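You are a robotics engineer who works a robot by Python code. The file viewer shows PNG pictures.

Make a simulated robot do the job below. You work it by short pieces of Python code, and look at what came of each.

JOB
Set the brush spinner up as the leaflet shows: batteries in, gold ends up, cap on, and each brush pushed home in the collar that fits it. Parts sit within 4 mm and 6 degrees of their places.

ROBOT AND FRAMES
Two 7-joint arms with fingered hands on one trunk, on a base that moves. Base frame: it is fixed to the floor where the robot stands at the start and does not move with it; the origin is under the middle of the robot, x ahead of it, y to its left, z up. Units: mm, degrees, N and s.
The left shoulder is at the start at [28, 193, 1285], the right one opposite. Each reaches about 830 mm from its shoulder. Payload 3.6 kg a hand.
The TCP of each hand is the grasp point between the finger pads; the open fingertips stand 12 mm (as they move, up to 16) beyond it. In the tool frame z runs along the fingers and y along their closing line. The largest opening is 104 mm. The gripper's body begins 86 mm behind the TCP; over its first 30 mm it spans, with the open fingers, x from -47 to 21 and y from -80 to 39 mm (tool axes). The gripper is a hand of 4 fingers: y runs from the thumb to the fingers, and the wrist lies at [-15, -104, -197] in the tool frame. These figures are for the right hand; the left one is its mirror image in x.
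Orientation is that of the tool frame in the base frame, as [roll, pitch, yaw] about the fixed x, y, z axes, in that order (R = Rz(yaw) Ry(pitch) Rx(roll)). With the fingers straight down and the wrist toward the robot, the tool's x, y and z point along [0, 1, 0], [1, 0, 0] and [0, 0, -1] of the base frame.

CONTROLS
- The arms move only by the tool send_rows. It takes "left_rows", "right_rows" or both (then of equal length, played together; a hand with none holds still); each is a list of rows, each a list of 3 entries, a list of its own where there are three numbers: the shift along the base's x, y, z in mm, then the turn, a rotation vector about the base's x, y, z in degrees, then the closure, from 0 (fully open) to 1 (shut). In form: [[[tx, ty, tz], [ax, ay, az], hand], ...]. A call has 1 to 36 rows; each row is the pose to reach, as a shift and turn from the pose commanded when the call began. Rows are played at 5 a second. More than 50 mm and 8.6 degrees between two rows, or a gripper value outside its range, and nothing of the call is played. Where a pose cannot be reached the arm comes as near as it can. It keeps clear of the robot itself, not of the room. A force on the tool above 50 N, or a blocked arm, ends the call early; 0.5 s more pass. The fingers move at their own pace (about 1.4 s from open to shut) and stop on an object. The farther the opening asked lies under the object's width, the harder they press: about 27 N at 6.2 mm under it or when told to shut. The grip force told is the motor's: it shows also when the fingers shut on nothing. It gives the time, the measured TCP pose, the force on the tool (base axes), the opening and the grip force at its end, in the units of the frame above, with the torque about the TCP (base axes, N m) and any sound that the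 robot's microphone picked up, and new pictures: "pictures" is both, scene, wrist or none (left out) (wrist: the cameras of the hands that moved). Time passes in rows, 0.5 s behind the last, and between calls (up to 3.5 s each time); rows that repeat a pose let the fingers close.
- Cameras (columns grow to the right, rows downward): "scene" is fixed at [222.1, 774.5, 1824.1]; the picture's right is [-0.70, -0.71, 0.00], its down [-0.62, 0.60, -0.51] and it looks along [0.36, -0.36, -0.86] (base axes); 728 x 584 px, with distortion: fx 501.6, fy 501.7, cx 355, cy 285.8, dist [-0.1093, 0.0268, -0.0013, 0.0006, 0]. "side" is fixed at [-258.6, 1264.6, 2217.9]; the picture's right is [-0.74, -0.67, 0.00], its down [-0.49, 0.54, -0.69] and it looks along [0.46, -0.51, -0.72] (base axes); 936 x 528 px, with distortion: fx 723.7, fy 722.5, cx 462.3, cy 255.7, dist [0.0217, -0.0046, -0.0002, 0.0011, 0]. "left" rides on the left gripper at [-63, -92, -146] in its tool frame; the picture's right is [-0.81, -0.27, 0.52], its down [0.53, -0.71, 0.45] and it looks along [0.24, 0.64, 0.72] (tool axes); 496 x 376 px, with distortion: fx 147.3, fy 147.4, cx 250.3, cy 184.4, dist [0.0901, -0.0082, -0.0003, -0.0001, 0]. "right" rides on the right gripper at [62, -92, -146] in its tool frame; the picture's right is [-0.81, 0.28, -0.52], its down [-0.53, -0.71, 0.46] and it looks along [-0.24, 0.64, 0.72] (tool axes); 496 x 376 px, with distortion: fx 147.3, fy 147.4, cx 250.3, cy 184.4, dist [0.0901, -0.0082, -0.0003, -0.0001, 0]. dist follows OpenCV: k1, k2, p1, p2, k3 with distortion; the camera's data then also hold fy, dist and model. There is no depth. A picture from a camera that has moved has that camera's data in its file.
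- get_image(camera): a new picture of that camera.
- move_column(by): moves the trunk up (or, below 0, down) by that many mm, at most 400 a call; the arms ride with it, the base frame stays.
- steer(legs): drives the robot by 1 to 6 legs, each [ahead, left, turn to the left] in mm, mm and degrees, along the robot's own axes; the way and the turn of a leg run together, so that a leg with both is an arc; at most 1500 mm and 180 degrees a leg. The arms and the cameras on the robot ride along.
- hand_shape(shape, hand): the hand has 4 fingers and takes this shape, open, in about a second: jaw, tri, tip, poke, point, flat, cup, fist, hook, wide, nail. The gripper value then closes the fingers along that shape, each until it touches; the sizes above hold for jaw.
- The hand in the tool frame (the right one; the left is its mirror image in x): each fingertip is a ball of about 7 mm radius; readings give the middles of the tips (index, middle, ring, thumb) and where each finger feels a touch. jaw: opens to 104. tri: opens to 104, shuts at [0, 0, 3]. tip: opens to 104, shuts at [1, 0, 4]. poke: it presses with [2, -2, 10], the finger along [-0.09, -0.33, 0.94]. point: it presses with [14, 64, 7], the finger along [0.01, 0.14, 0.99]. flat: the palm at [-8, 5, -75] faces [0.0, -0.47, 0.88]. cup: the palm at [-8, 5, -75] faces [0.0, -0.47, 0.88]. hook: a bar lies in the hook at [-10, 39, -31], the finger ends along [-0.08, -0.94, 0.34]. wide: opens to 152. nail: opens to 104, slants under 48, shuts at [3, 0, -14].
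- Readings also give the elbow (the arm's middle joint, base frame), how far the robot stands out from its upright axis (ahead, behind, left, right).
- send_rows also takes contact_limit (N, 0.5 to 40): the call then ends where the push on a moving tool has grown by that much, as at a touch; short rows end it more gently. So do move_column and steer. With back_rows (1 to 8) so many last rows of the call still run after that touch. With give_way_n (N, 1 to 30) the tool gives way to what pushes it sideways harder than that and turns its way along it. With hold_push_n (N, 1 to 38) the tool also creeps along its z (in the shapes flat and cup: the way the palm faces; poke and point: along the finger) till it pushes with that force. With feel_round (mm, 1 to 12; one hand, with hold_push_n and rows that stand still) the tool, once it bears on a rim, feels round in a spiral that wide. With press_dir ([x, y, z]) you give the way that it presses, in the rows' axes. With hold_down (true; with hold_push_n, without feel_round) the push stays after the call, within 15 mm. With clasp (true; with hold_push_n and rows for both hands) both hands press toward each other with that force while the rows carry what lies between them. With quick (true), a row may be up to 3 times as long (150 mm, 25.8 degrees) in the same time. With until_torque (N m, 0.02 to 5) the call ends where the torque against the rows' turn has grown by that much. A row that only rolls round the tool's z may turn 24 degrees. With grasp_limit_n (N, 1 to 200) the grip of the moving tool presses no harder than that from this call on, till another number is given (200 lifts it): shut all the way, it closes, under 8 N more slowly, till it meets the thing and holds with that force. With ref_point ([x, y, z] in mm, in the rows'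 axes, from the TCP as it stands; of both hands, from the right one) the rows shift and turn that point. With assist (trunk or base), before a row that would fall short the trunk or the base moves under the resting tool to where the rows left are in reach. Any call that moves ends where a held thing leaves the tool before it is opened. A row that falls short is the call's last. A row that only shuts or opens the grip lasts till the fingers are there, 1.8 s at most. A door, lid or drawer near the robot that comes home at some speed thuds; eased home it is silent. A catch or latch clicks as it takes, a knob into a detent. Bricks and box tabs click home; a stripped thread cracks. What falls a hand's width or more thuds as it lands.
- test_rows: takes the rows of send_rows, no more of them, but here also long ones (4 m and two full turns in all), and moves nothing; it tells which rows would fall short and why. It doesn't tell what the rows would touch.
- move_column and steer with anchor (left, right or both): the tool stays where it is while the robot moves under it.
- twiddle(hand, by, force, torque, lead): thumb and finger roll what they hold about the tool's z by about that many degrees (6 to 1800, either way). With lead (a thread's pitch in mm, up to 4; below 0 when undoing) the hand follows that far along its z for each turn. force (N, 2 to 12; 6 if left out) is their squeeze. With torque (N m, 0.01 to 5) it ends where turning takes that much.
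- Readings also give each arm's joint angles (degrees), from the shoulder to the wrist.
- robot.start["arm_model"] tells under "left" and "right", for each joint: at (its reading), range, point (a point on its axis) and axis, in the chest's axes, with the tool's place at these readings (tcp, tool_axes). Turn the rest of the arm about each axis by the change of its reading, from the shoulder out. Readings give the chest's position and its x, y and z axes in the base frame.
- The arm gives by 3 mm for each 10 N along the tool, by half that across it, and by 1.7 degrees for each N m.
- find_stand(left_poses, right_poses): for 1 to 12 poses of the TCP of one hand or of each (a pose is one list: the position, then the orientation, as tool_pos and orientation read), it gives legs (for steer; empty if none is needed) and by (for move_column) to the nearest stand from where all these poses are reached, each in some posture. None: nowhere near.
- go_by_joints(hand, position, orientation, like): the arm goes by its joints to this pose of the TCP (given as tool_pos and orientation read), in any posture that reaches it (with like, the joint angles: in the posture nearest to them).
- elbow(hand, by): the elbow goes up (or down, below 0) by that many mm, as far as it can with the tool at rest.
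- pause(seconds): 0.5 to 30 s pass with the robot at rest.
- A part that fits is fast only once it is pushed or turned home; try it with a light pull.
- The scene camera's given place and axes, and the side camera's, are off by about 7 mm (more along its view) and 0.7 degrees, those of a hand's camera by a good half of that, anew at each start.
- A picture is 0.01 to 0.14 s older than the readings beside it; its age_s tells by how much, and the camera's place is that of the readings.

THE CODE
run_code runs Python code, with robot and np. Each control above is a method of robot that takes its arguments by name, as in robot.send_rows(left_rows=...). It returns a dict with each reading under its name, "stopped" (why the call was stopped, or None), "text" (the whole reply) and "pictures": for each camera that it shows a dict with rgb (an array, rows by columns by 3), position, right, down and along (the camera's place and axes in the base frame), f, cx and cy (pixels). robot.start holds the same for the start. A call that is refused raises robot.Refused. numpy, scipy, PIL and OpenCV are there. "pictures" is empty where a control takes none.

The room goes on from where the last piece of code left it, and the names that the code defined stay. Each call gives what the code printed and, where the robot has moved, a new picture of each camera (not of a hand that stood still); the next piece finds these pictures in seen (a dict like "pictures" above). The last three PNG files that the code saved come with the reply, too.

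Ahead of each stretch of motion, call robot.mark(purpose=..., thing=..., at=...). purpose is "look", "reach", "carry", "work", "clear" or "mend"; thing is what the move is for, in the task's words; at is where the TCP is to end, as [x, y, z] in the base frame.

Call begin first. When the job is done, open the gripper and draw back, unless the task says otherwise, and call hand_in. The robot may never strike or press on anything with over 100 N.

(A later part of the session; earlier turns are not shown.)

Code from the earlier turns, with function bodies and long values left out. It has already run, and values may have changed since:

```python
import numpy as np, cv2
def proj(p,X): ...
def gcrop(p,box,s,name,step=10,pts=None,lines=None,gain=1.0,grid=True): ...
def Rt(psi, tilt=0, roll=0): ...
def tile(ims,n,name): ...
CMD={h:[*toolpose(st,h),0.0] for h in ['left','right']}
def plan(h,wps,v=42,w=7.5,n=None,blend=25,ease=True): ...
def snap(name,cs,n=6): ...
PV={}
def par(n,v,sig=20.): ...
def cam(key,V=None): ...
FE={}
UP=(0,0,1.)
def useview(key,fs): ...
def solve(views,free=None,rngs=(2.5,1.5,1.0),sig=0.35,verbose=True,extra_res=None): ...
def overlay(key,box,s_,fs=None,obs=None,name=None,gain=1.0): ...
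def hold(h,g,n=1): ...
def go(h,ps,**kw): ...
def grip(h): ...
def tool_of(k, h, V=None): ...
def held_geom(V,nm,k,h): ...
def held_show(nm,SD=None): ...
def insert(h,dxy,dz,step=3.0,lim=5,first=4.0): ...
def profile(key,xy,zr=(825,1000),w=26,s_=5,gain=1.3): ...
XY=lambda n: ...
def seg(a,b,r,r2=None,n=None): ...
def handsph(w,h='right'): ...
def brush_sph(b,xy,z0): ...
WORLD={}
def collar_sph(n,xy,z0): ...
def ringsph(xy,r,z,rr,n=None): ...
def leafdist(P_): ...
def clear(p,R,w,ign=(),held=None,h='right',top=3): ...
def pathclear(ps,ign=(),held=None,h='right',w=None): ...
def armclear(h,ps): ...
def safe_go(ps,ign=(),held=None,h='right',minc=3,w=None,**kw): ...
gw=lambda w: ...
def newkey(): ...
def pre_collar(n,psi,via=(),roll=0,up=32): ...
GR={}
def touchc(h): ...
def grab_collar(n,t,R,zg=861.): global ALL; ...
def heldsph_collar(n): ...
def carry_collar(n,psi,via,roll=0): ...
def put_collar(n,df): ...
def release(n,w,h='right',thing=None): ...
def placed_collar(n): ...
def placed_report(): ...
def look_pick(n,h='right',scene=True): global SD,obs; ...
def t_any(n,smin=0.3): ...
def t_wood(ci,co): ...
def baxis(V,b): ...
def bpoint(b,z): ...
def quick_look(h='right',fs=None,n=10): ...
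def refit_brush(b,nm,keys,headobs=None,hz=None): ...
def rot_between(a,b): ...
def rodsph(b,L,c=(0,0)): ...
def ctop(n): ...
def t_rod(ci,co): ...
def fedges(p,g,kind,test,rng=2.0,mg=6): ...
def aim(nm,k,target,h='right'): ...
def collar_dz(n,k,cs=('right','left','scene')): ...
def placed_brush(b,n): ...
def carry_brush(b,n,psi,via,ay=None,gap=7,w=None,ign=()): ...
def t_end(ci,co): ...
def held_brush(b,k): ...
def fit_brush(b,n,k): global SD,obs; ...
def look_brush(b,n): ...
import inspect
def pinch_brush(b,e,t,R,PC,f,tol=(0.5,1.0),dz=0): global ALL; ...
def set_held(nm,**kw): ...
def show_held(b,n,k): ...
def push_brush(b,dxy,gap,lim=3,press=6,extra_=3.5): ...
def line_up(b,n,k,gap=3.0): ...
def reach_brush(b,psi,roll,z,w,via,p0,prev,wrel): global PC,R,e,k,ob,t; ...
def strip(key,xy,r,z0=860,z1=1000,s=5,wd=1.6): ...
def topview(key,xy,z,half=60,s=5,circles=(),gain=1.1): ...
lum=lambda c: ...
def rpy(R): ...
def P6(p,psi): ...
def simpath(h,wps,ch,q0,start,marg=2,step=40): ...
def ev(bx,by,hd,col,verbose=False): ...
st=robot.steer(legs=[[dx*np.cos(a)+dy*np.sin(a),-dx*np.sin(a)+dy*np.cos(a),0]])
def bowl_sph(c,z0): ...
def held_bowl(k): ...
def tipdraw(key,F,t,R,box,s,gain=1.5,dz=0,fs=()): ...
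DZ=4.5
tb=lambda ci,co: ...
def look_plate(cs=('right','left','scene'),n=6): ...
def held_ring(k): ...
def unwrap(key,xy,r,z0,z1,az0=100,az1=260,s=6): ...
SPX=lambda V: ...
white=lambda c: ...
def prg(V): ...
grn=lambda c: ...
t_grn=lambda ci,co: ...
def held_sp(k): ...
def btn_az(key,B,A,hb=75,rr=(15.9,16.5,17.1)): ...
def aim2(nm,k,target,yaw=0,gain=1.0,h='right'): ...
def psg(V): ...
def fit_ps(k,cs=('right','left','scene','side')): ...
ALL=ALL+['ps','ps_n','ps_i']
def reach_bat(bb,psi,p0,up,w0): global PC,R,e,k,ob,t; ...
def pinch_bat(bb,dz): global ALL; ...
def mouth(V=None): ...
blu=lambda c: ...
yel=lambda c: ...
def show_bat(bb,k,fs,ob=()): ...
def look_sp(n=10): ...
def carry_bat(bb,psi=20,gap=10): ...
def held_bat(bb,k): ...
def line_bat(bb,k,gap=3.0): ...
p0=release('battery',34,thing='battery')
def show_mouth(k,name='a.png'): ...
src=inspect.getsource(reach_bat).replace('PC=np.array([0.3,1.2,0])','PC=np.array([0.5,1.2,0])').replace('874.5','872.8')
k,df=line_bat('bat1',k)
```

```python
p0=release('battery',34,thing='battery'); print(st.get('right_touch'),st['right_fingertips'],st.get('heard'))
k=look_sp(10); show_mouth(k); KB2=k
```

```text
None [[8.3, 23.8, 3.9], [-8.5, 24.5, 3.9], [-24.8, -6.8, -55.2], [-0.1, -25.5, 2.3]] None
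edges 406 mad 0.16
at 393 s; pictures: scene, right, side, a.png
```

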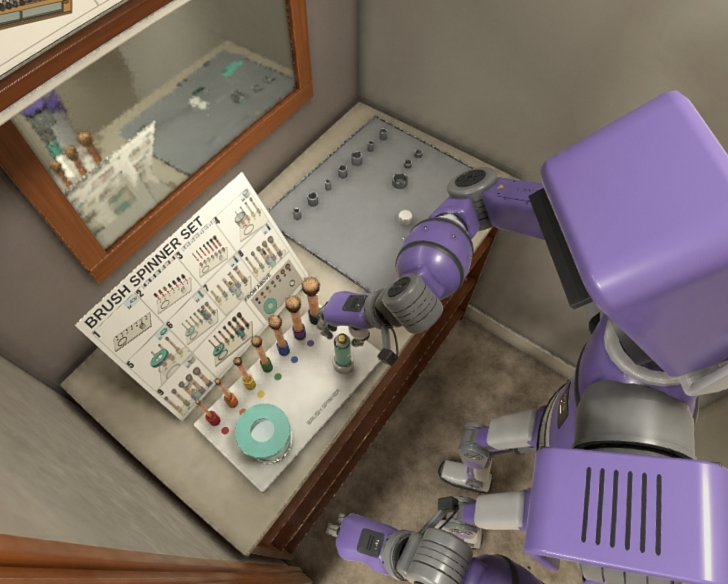

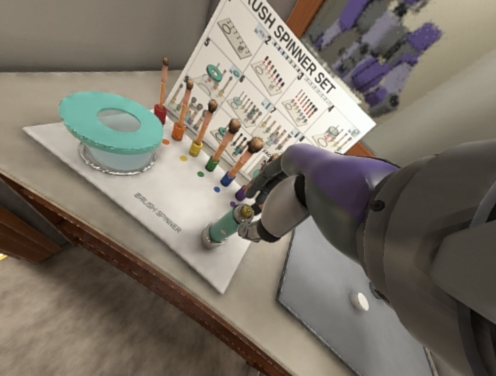

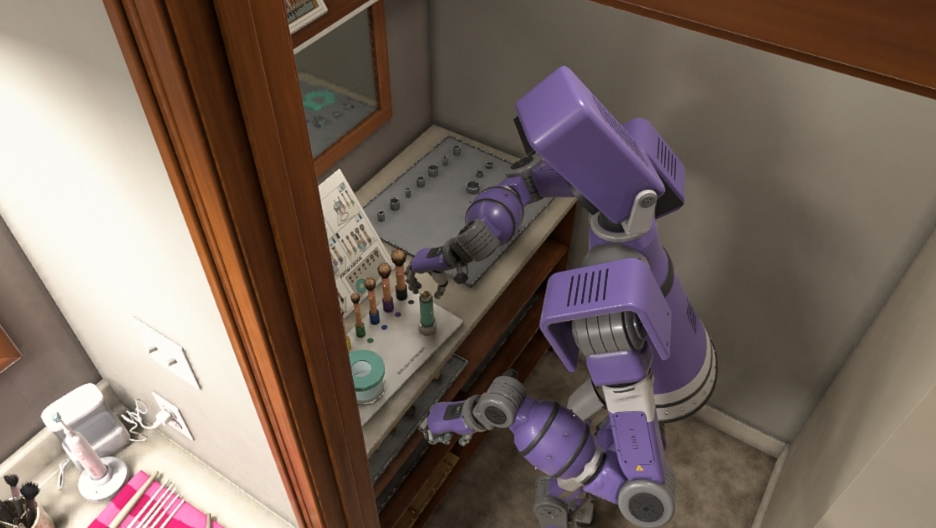

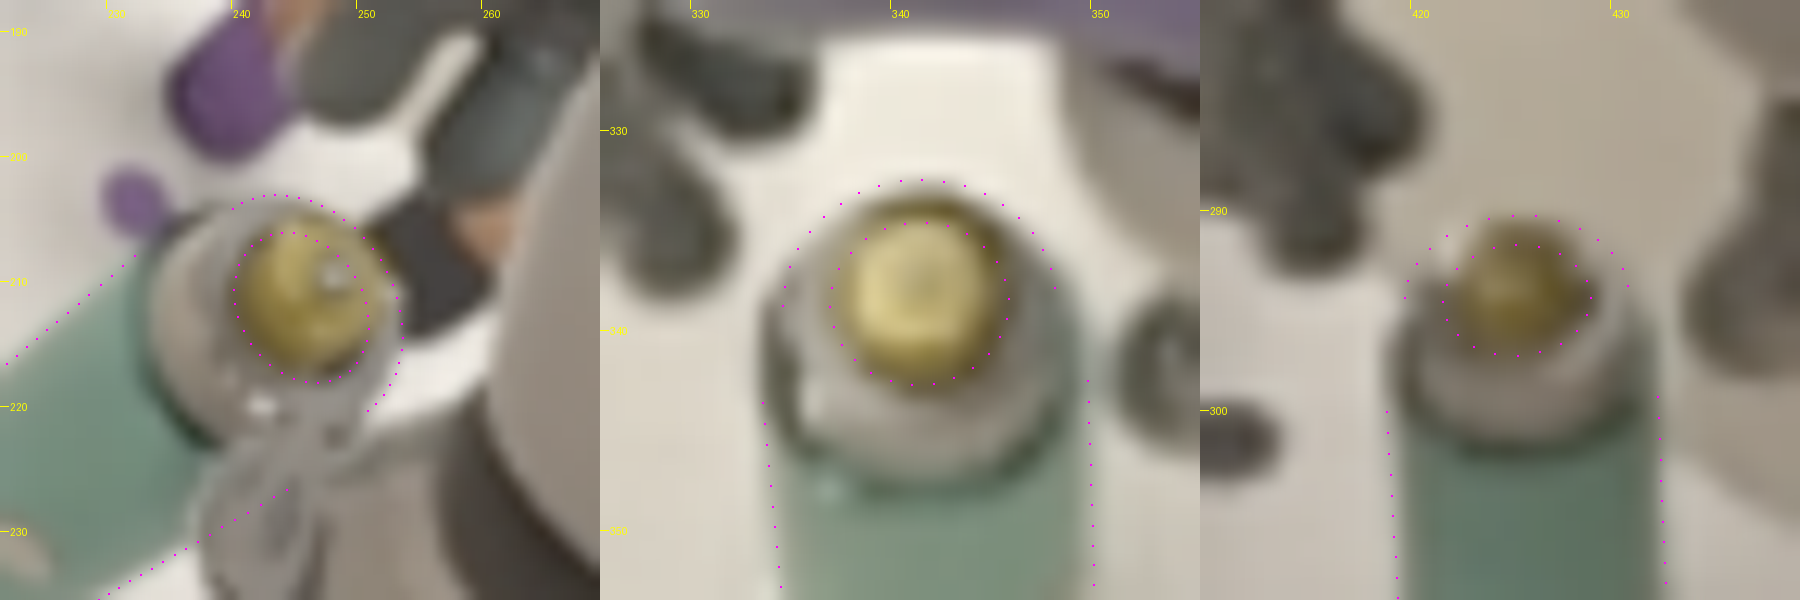

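```python
WORLD['ps']=np.vstack([WORLD['ps'],[[*mouth()[:2],962,7]]])
FE['ps_i']['test']=lambda ci,co:np.zeros(len(ci),bool)
psi=2; R=Rt(psi); PC=np.array([0.4,0,0]); CP=np.array([PV['cap.x'],PV['cap.y'],0]); pg=CP-R@PC+[0.5,0,851]
robot.mark(purpose='reach',thing='cap',at=[float(x) for x in pg-[0,0,2.5]])
g=gw(54)
ps=plan('right',[(p0+[0,0,24],None,gw(36)),((570,400,988),Rt(12),g),(pg+[-16,30,80],R,g),(pg+[0,0,36],R,g),(pg,R,g)],v=40,blend=18); print(len(ps))
print('own',pathclear(ps[:5],[x for x in WORLD if x!='ps']),'target',pathclear(ps[-6:],[x for x in WORLD if x!='cap']))
safe_go(ps,ign=('ps','cap'),minc=2)
FE['cap_b']=dict(fn=FE['cap']['fn'],kind='sb',test=None)
k=newkey(); snap(k,['right','scene','side'],n=6); useview((k,'right'),ALL)
SD,ob=solve({(k,'right'):ALL},free=lambda x:x.startswith(k+'.'),rngs=(2.5,1.5,1)); t,R=tool_of(k,'right')
e=R.T@(CP+[0,0,t[2]+1]-t); print(t.round(1),'cap in tool',e.round(2),st['right_fingertips'],st.get('right_touch'),{f:len(x[0]) for _,f,x in ob})
u=proj(cam((k,'right')),CP+[0,0,848])[0]; w=36; box=(u[0]-w,u[1]-w,u[0]+w,u[1]+w)
tile([overlay((k,'right'),box,400/w,fs=['cap','cap_b'],obs=ob,gain=1.1)],1,'a.png')
ims=[]
for c_,w in(('scene',18),('side',18)):
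    u=proj(cam((k,c_)),mouth()-[0,0,8])[0]; box=(u[0]-w,u[1]-w,u[0]+w,u[1]+w); ims.append(overlay((k,c_),box,300/w,fs=['ps','ps_n','ps_i'],obs=[],gain=1.2))
tile(ims,2,'b.png')
```

```text
15
clearance [(12.4, 0, 'middle', 'ps')]
clearance [(2.5, 5, 'index', 'table'), (10.0, 5, 'thumb', 'cap')]
own 12.4 target 2.5
clearance [(2.5, 14, 'index', 'table'), (35.3, 3, 'index', 'p_b5'), (52.2, 0, 'middle', 'p_b2')]
arm (116, 10, 'wall') ikerr 0.0 q [ 37.  84. -65. 101.  23. -36.  87.]
right pos [690.9 146.9 851.1] psi 1.8 z [ 0.003  0.    -1.   ] F [-1.4, 0.2, 0.4] T [0.02, 0.02, 0.01] w 53.5 gf 0.1 | stop: None
edges 8 mad 0.06
[691.1 146.9 850.3] cap in tool [ 2.26 -0.64 -1.  ] [[8.1, 33.7, 3.5], [-8.9, 33.5, 3.6], [-24.8, -6.8, -55.2], [-0.1, -36.1, 3.2]] None {'cap': 8}
at 397 s; pictures: scene, right, side, a.png, b.png
```

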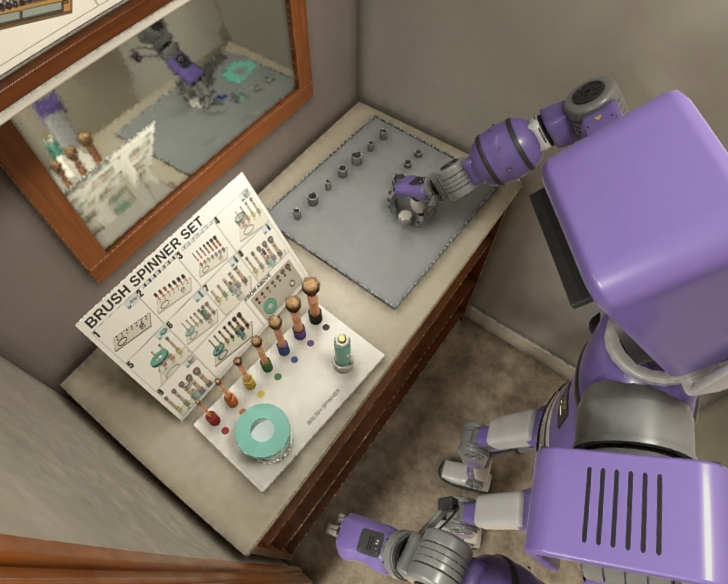

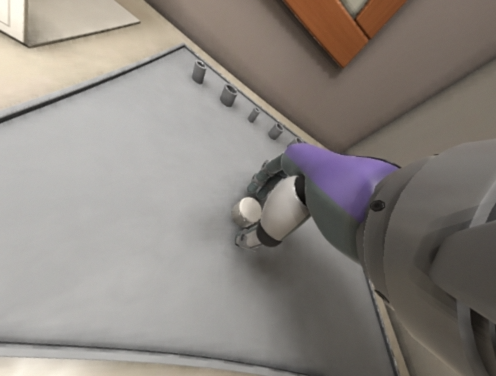

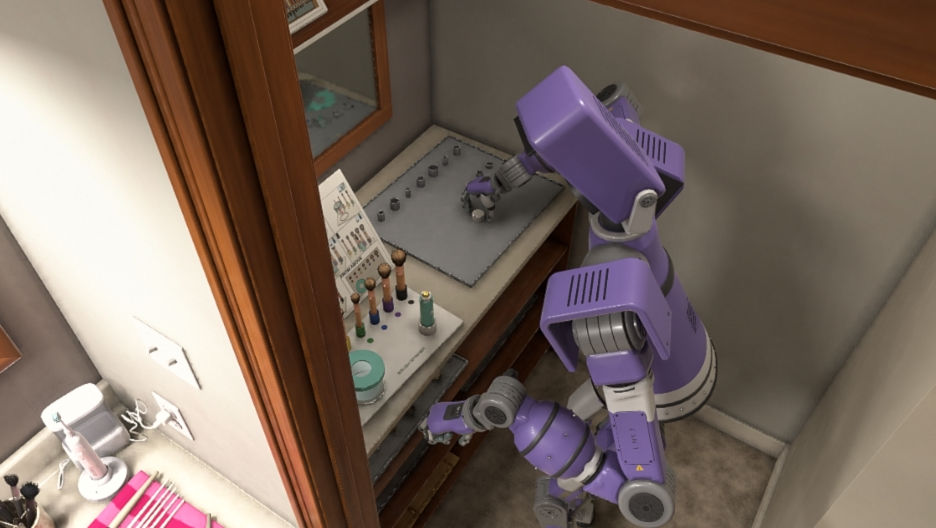

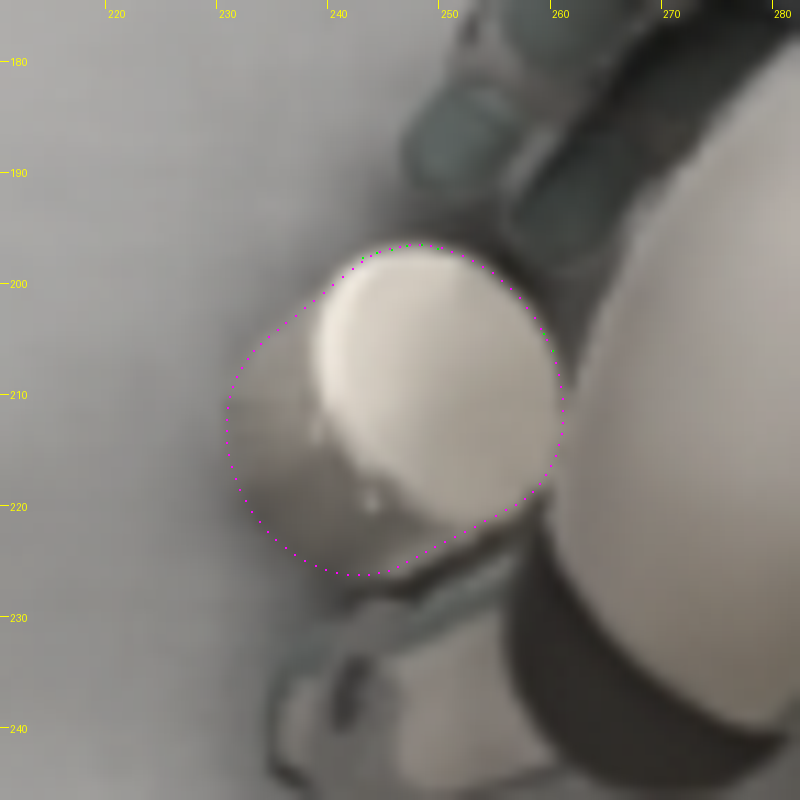

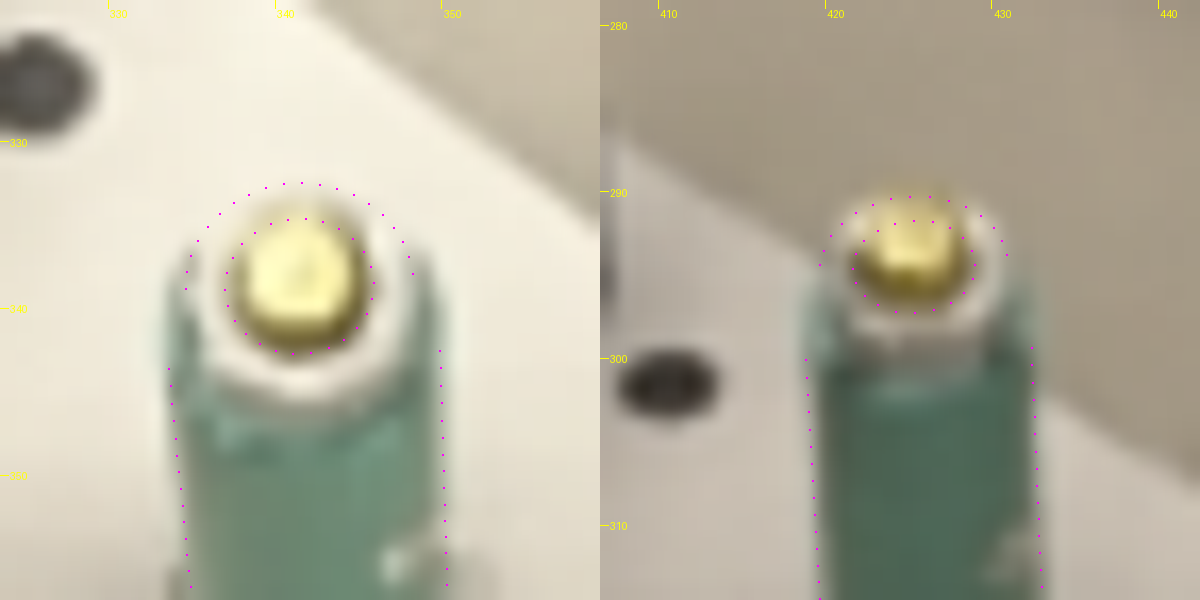

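```python
p,Rg,g=CMD['right']; d=R@np.array([1.1,0,0]); d[2]=-2.8; z0=st['right_tool_pos'][2]
go('right',[(p+d,Rg,g),(p+d,Rg,1.0)],grasp_limit_n=18); grip('right'); T=st['right_touch']
assert T[0] is not None and T[1] is not None and T[3] is not None and T[2] is None
c=touchc('right'); LC=t[2]+st['right_tool_pos'][2]-z0-PV['zt']; A0=R.T@[0,0,1.]; print(c,LC,A0)
assert abs(c[0])<3.5
WORLD.pop('cap',None); ALL=[x for x in ALL if x!='cap']
Bt=np.r_[c,3.3]-A0*(LC-3.3)
hs=np.array([[c[0]+10*np.cos(a),c[1]+10*np.sin(a),LC-6,6] for a in np.arange(0,6.28,0.5)])
psi=20; R0=Rt(psi); Rg=rot_between(R0@A0,[0,0,1])@R0; tgt=mouth()+[0,0,17]-Rg@Bt; p0=CMD['right'][0]
robot.mark(purpose='carry',thing='cap',at=[float(x) for x in tgt-[0,0,26]])
ps=plan('right',[(p0+[0,0,45],None,1),((640,250,975),Rt(8),1),((565,410,1008),Rt(15),1),(tgt+[0,-8,17],Rg,1),(tgt,Rg,1)],v=38,blend=18); print(len(ps))
safe_go(ps,held=hs,w=32,minc=-1); grip('right')
k=look_sp(10); c=touchc('right')
par('Hcp.gx',c[0],1.0);par('Hcp.gy',c[1],1.0);par('Hcp.L',LC-3.3,1.2);par('Hcp.ax',57.3*A0[0],2.5);par('Hcp.ay',57.3*A0[1],2.5)
def held_cap(k):
    g=lambda V:held_geom(V,'Hcp',k,'right')
    FE['Hcp'+k]=dict(fn=lambda V:(*g(V),V['cap.r'],0,V['cap.r'],V['cap.h']),kind='sbt',test=None)
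    FE['Hcp'+k+'c']=dict(fn=lambda V:(*g(V),V['cap.r'],0,V['cap.r'],V['cap.h']),kind='n',test=None)
    return ['Hcp'+k,'Hcp'+k+'c']
def show_cap(k,fs,ob=()):
    Bw,Aw=held_geom(PV,'Hcp',k,'right'); df=mouth()-Bw; print('rim',Bw.round(2),Aw.round(3),'diff',df.round(2))
    ims=[]
    for c_,w in(('right',26),('scene',17),('side',17)):
        u=proj(cam((k,c_)),Bw+Aw*0)[0]; box=(u[0]-w,u[1]-w,u[0]+w,u[1]+w); ims.append((overlay((k,c_),box,300/w,fs=fs+['ps','ps_n'],obs=list(ob),gain=1.4),gcrop(cam((k,c_)),box,300/w,None,gain=1.4)))
    tile([i[0] for i in ims]+[i[1] for i in ims],3,'a.png'); return df
fs=held_cap(k); df=show_cap(k,fs)
```

```text
right pos [690.9 149.7 847.9] psi 1.7 z [ 0.005 -0.002 -1.   ] F [-0.2, -0.6, -0.2] T [-0.02, 0.01, -0.02] w 23.7 gf 13.4 | stop: None
tips [[8.6, 18.0, 4.7], [-8.7, 18.7, 4.1], [-25.0, -7.2, -59.2], [0.1, -20.7, 3.2]] -> (array([-0.8, -0.2]), np.float64(20.5)) touch [[7.2, 13.7, 4.4], [-5.6, 14.6, 3.6], None, [0.1, -15.8, 3.6]] -> (array([-0.2, -0.1]), np.float64(15.7))
[-0.5  -0.15] 13.84418046999508 [-0.00108856  0.00339991 -0.99999363]
15
clearance [(4.6, 0, 'index', 'table'), (10.6, 14, 'held', 'ps'), (48.7, 11, 'index', 'p_b5')]
arm (117, 2, 'wall') ikerr 0.0 q [  61.   34.  -64.  127.   22. -105.   78.]
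right pos [523.8 517.9 991.5] psi 19.8 z [ 0.005 -0.004 -1.   ] F [0.5, -0.6, 0.1] T [0.01, 0.03, 0.03] w 22.8 gf 18.1 | stop: None
tips [[9.0, 17.1, 3.9], [-10.2, 17.6, 2.4], [-24.4, -4.3, -64.9], [0.1, -20.7, 3.2]] -> (array([-1.1, -0.5]), np.float64(20.3)) touch [[7.1, 14.1, 3.4], [-8.6, 13.5, 4.3], None, [-0.2, -16.4, 2.6]] -> (array([-0.2, -0.3]), np.float64(16.1))
edges 390 mad 0.14
rim [522.89 516.48 977.68] [-0.003  0.006  1.   ] diff [  1.11   2.54 -17.24]
at 402 s; pictures: scene, right, side, a.png
```

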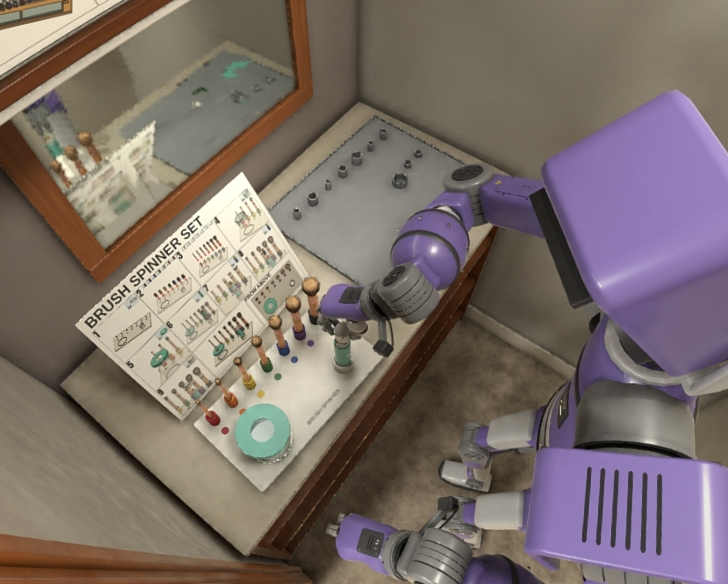

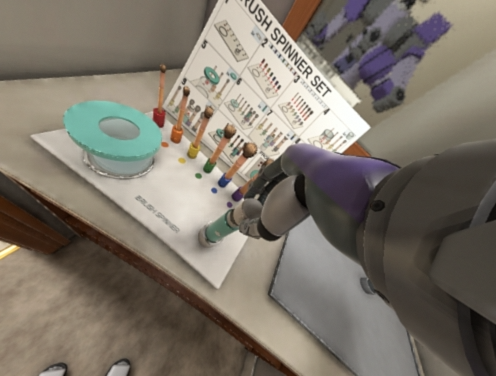

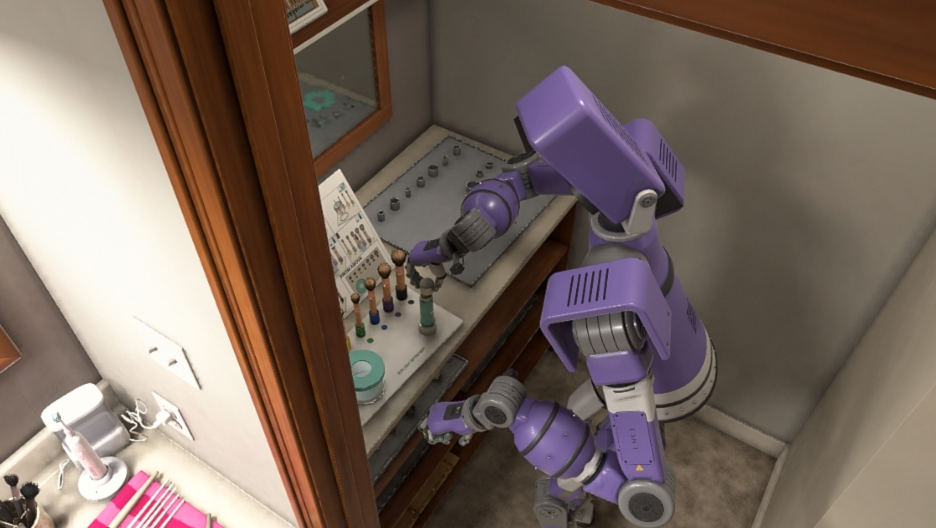

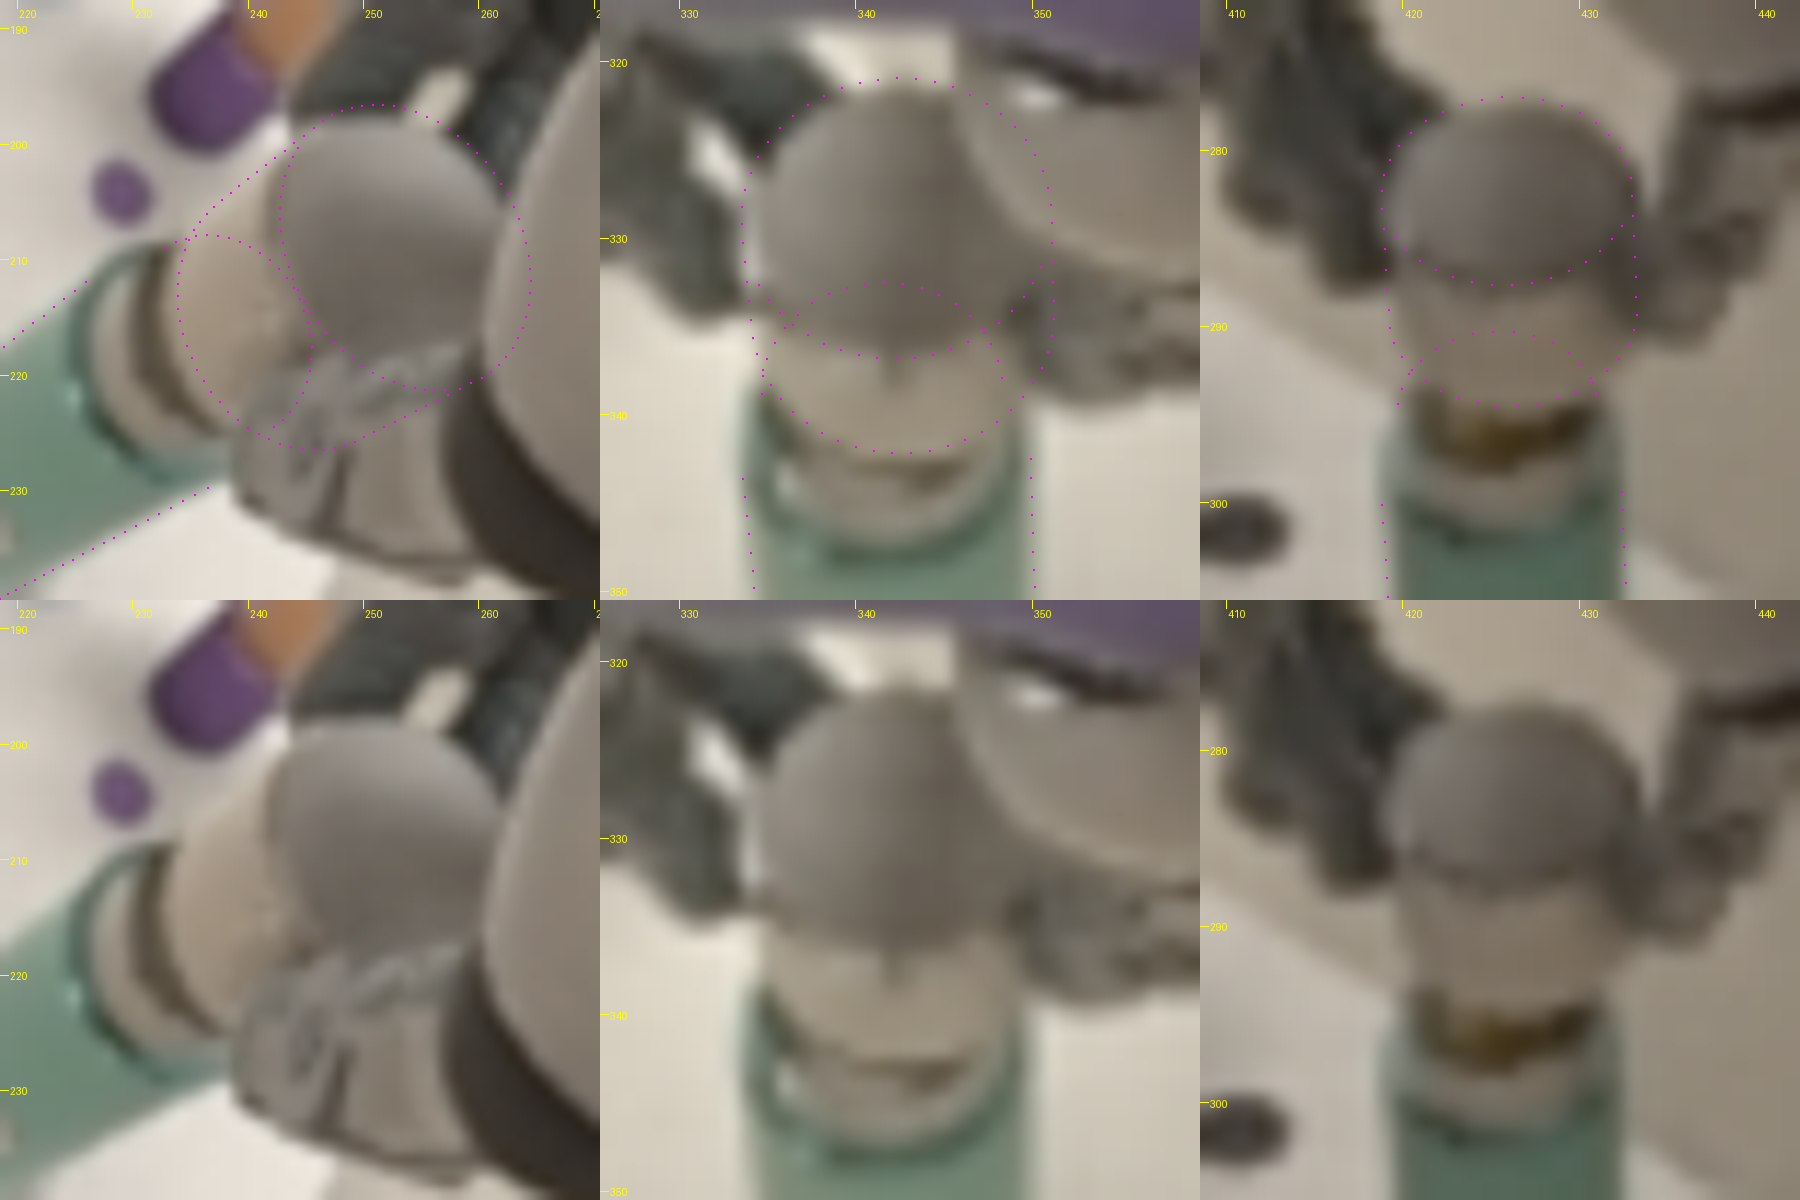

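```python
set_held('Hcp',L=PV['Hcp.L']+1.3)
SD,ob=solve({(k,c_):fs for c_ in('right','scene','side')},free=lambda x:x.startswith('Hcp.'),rngs=(1.5,1.2,1,1)); held_show('Hcp',SD)
df=show_cap(k,fs,ob)
```

```text
edges 134 mad 0.27
Hcp.gx=-0.04(0.31)  Hcp.gy=-1.04(0.37)  Hcp.L=11.56(0.60)  Hcp.ax=2.00(0.88)  Hcp.ay=2.69(0.93)
bottom in tool [-0.44 -1.58 14.84]
rim [521.76 516.27 976.67] [0.026 0.055 0.998] diff [  2.24   2.75 -16.23]
at 402 s; pictures: a.png
```

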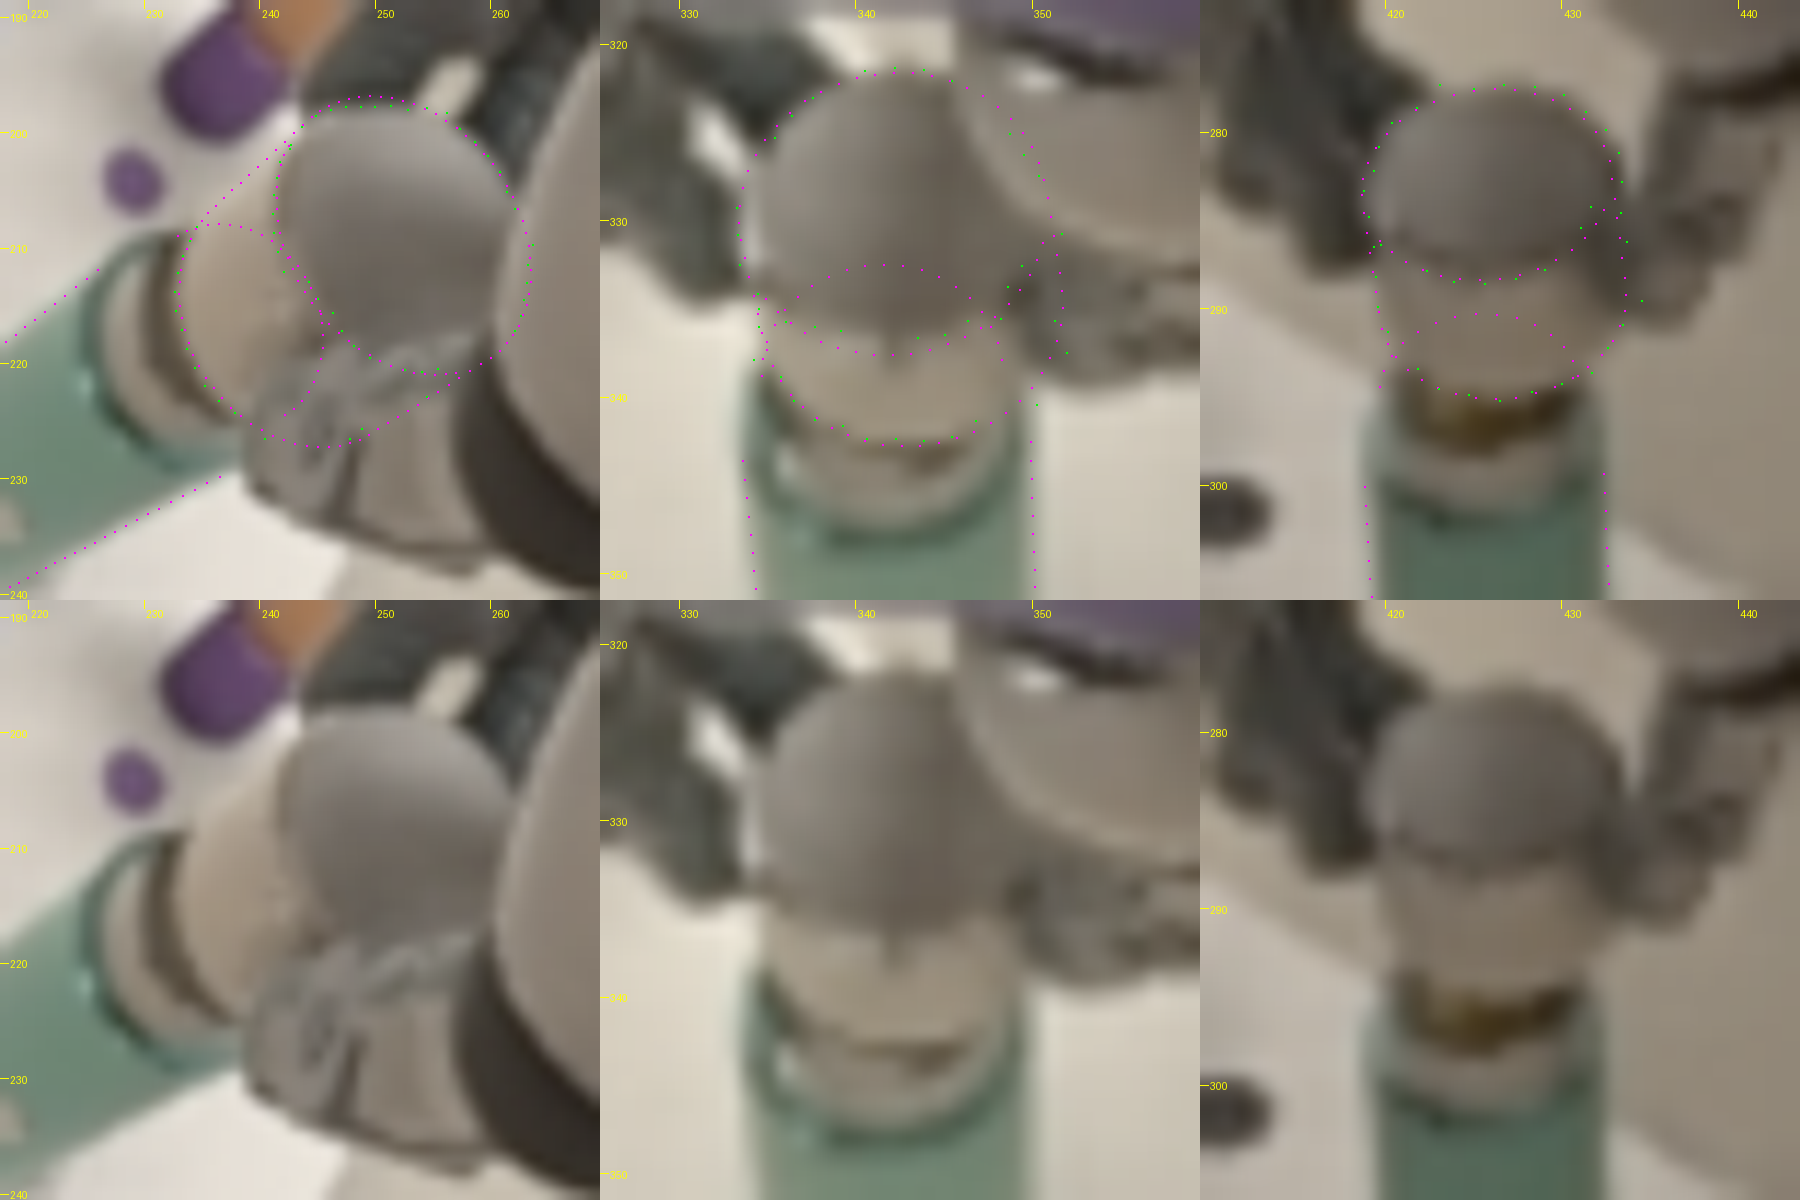

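```python
set_held('Hcp',ax=1.0,ay=1.5,gx=-0.15,gy=-1.1)
p1,R1=aim2('Hcp',k,mouth()+[0,0,3.5],gain=0.8); p,Rg,_=CMD['right']; print(p1-p)
pm=np.r_[p1[:2],p[2]-5]
go('right',[(pm,R1,1.0),((pm+p1)/2,R1,1.0),(p1,R1,1.0)])
k=look_sp(10); fs=held_cap(k); df=show_cap(k,fs)
```

```text
[  1.54030565   1.71016502 -12.68535517]
right pos [526.  519.9 979.9] psi 19.8 z [ 0.018  0.032 -0.999] F [0.1, -0.8, -0.1] T [-0.04, 0.02, -0.02] w 22.5 gf 18.2 | stop: None
edges 375 mad 0.14
rim [524.29 518.46 964.52] [ 0.    -0.007  1.   ] diff [-0.3   0.55 -4.08]
at 403 s; pictures: scene, right, side, a.png
```

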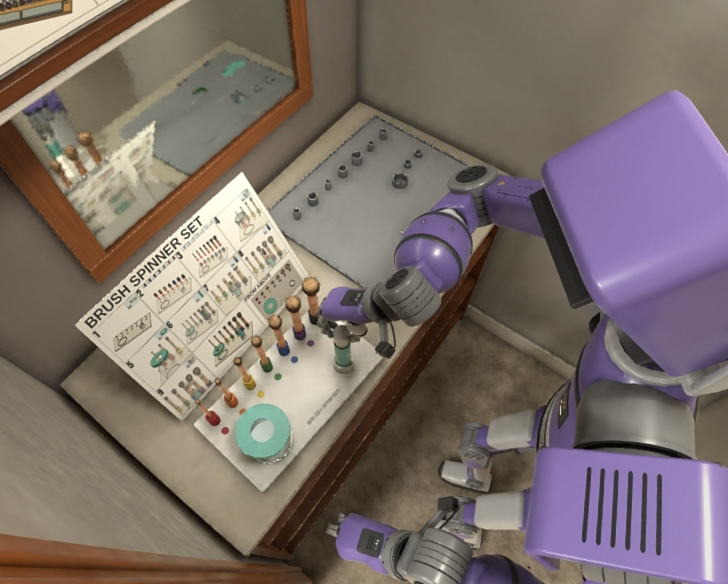

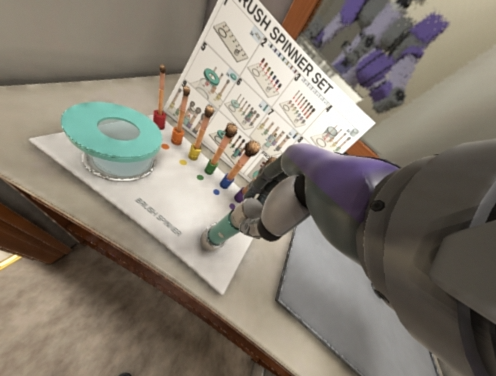

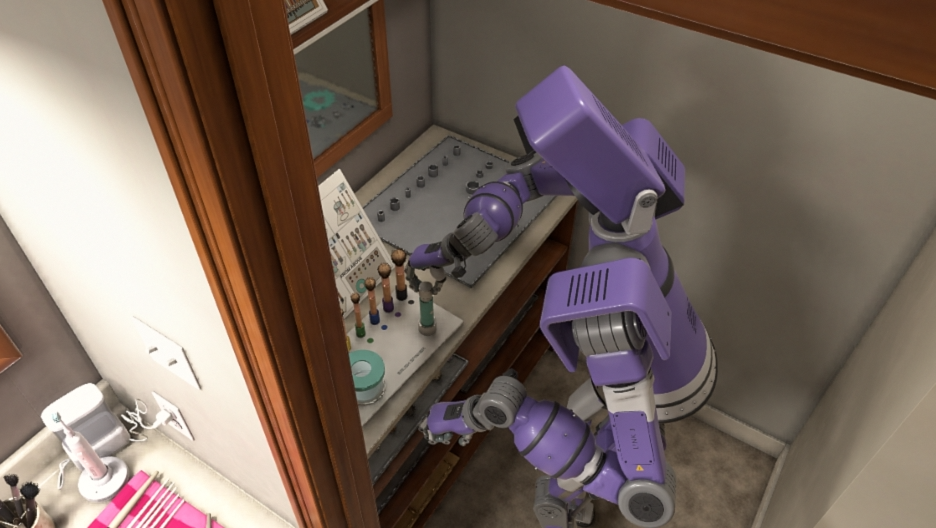

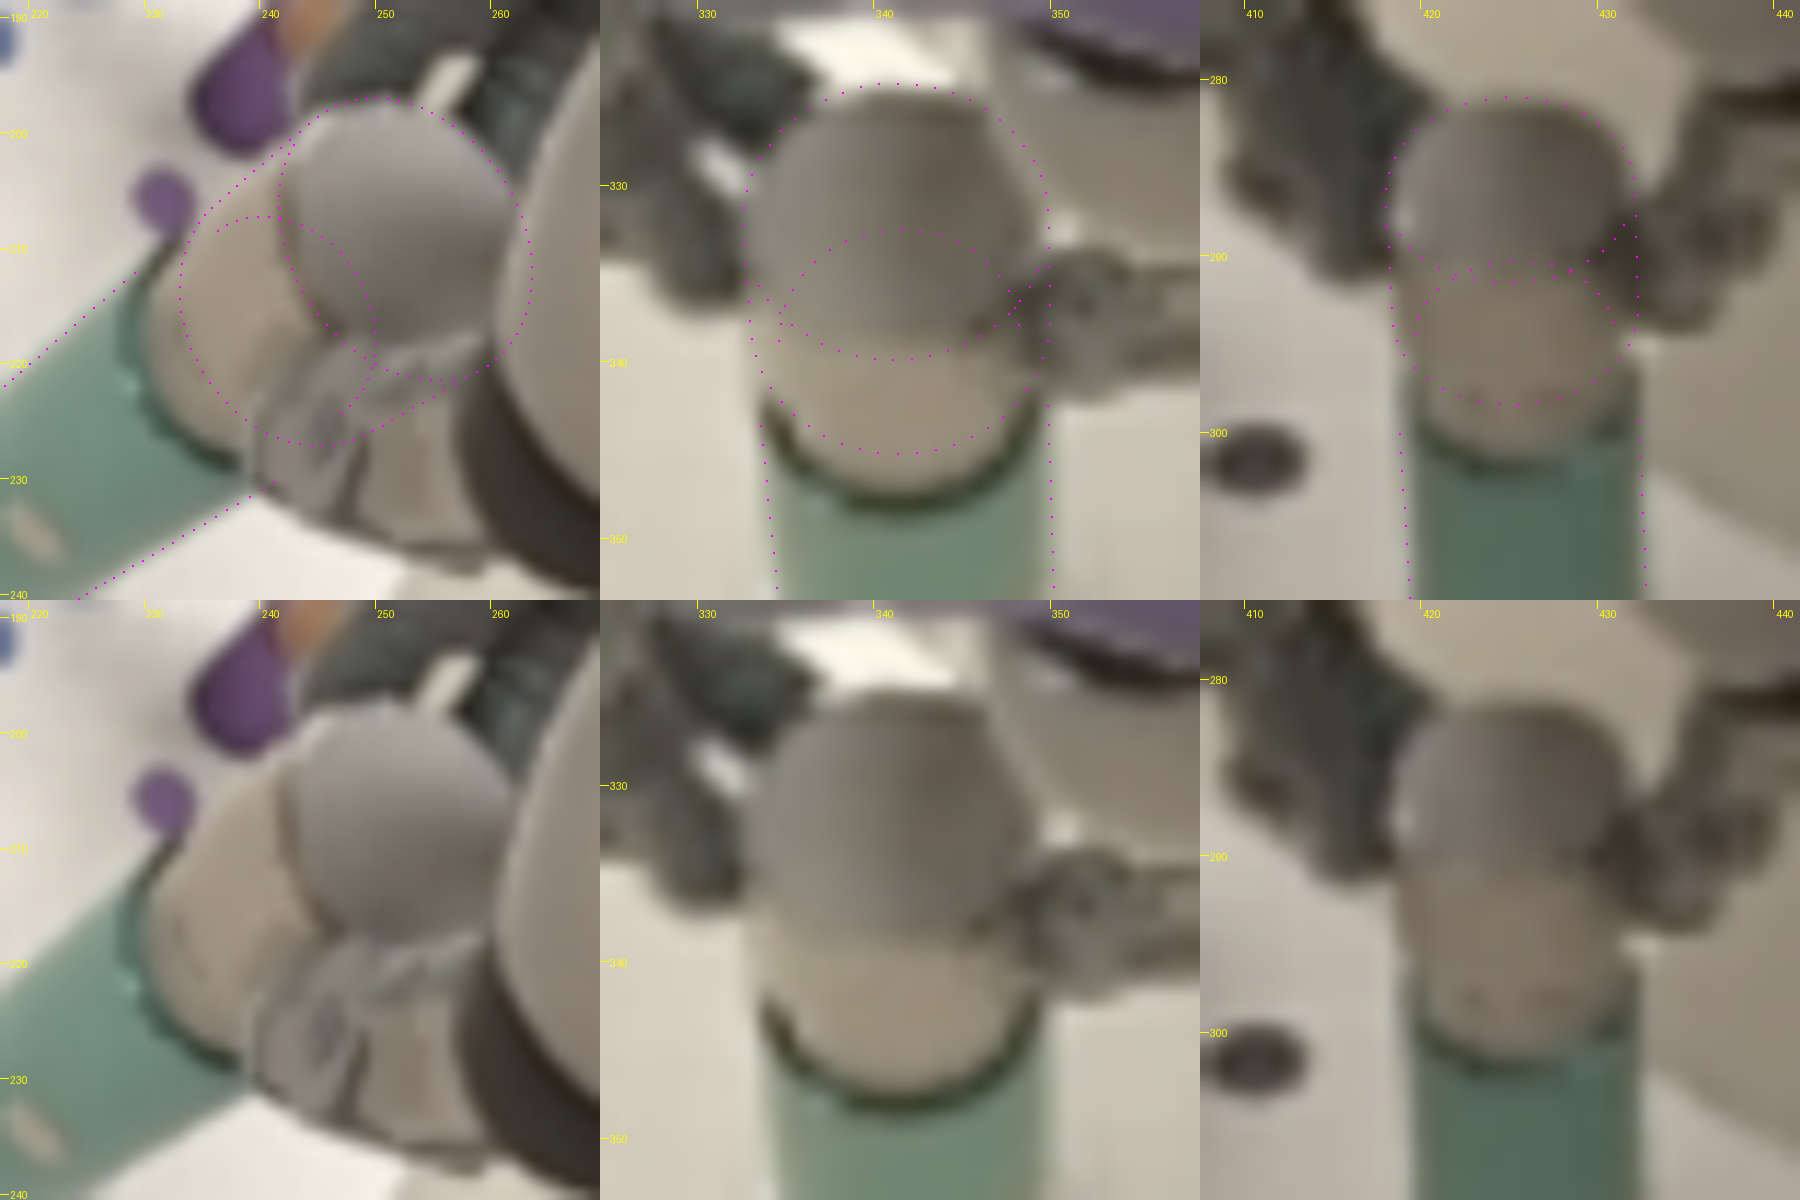

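```python
robot.mark(purpose='work',thing='cap',at=[float(x) for x in CMD['right'][0]+[0,0,-13]])
zc0=st['right_tool_pos'][2]; gapc=-df[2]
insert('right',(-0.1,0.3),gapc+9+5,step=2,lim=7,first=1.5); print('heard',st.get('heard'),'depth',zc0-st['right_tool_pos'][2]-gapc); grip('right')
```

```text
right pos [524.7 520.9 966.5] psi 19.8 z [ 0.016  0.032 -0.999] F [0.3, 0.8, 2.5] T [0.0, 0.05, -0.03] w 22.4 gf 17.3 | stop: stopped in row 10 (right hand): the force on the tool changed by as much as was asked; the commanded pose now lies on the row's line, as far along as the tool got
   {'stopped in row 10 (right hand)': "the force on the tool changed by as much as was asked; the commanded pose now lies on the row's line, as far along as the tool got"}
went down 13.4
heard None depth 9.321815542263721
tips [[9.2, 18.9, 4.1], [-8.7, 17.5, 3.5], [-24.4, -4.3, -64.9], [0.0, -21.3, 2.9]] -> (array([ 1.7, -0.5]), np.float64(20.8)) touch [[6.5, 13.6, 3.7], [-6.4, 13.5, 4.3], None, [-0.2, -15.8, 2.8]] -> (array([ 0.2, -0.4]), np.float64(15.4))
at 406 s; pictures: scene, right, side
```

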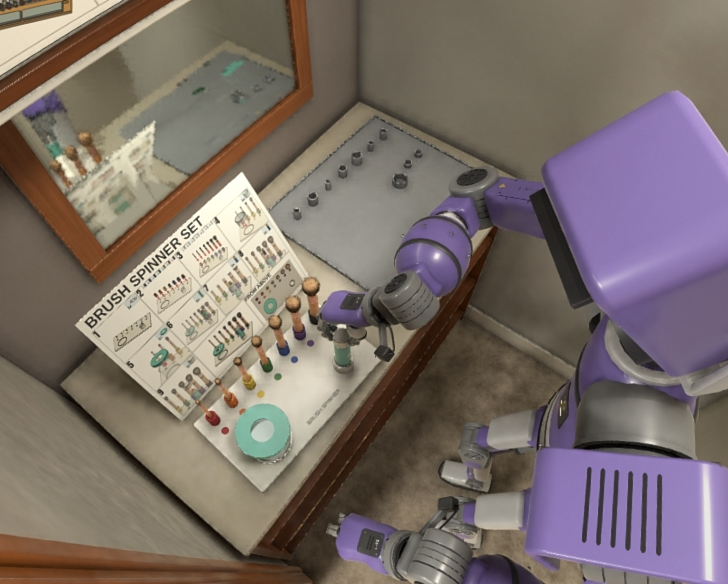

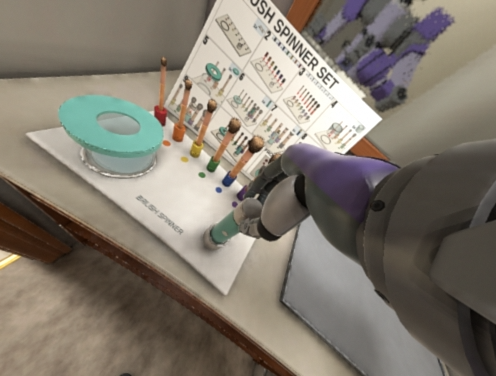

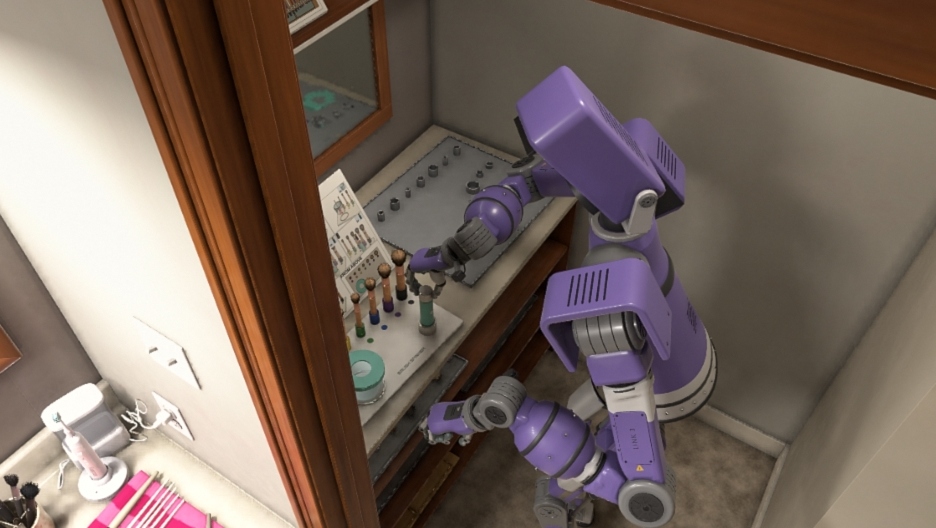

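```python
go('right',hold('right',1.0,5),hold_push_n=14); print('heard',st.get('heard'),'depth',zc0-st['right_tool_pos'][2]-gapc); grip('right')
k=look_sp(10); fs=held_cap(k); df=show_cap(k,fs)
```

```text
right pos [525.4 522.1 965.6] psi 19.8 z [ 0.022  0.038 -0.999] F [-1.6, -0.6, 13.4] T [-0.05, 0.05, -0.01] w 22.7 gf 17.8 | stop: None
   {'left_mean force': [0.07, -0.25, 0.43], 'heard': 'snap'}
heard snap depth 10.221815542263698
tips [[9.2, 18.9, 4.1], [-8.7, 17.5, 3.5], [-24.4, -4.3, -64.9], [0.0, -21.3, 2.9]] -> (array([ 1.7, -0.5]), np.float64(20.8)) touch [[6.9, 14.3, 4.0], [-6.5, 13.3, 2.8], None, [-0.2, -16.3, 3.3]] -> (array([ 1.3, -0.5]), np.float64(15.9))
edges 379 mad 0.14
rim [523.7  520.4  950.35] [-0.003 -0.013  1.   ] diff [ 0.3  -1.39 10.09]
at 407 s; pictures: scene, side, a.png
```

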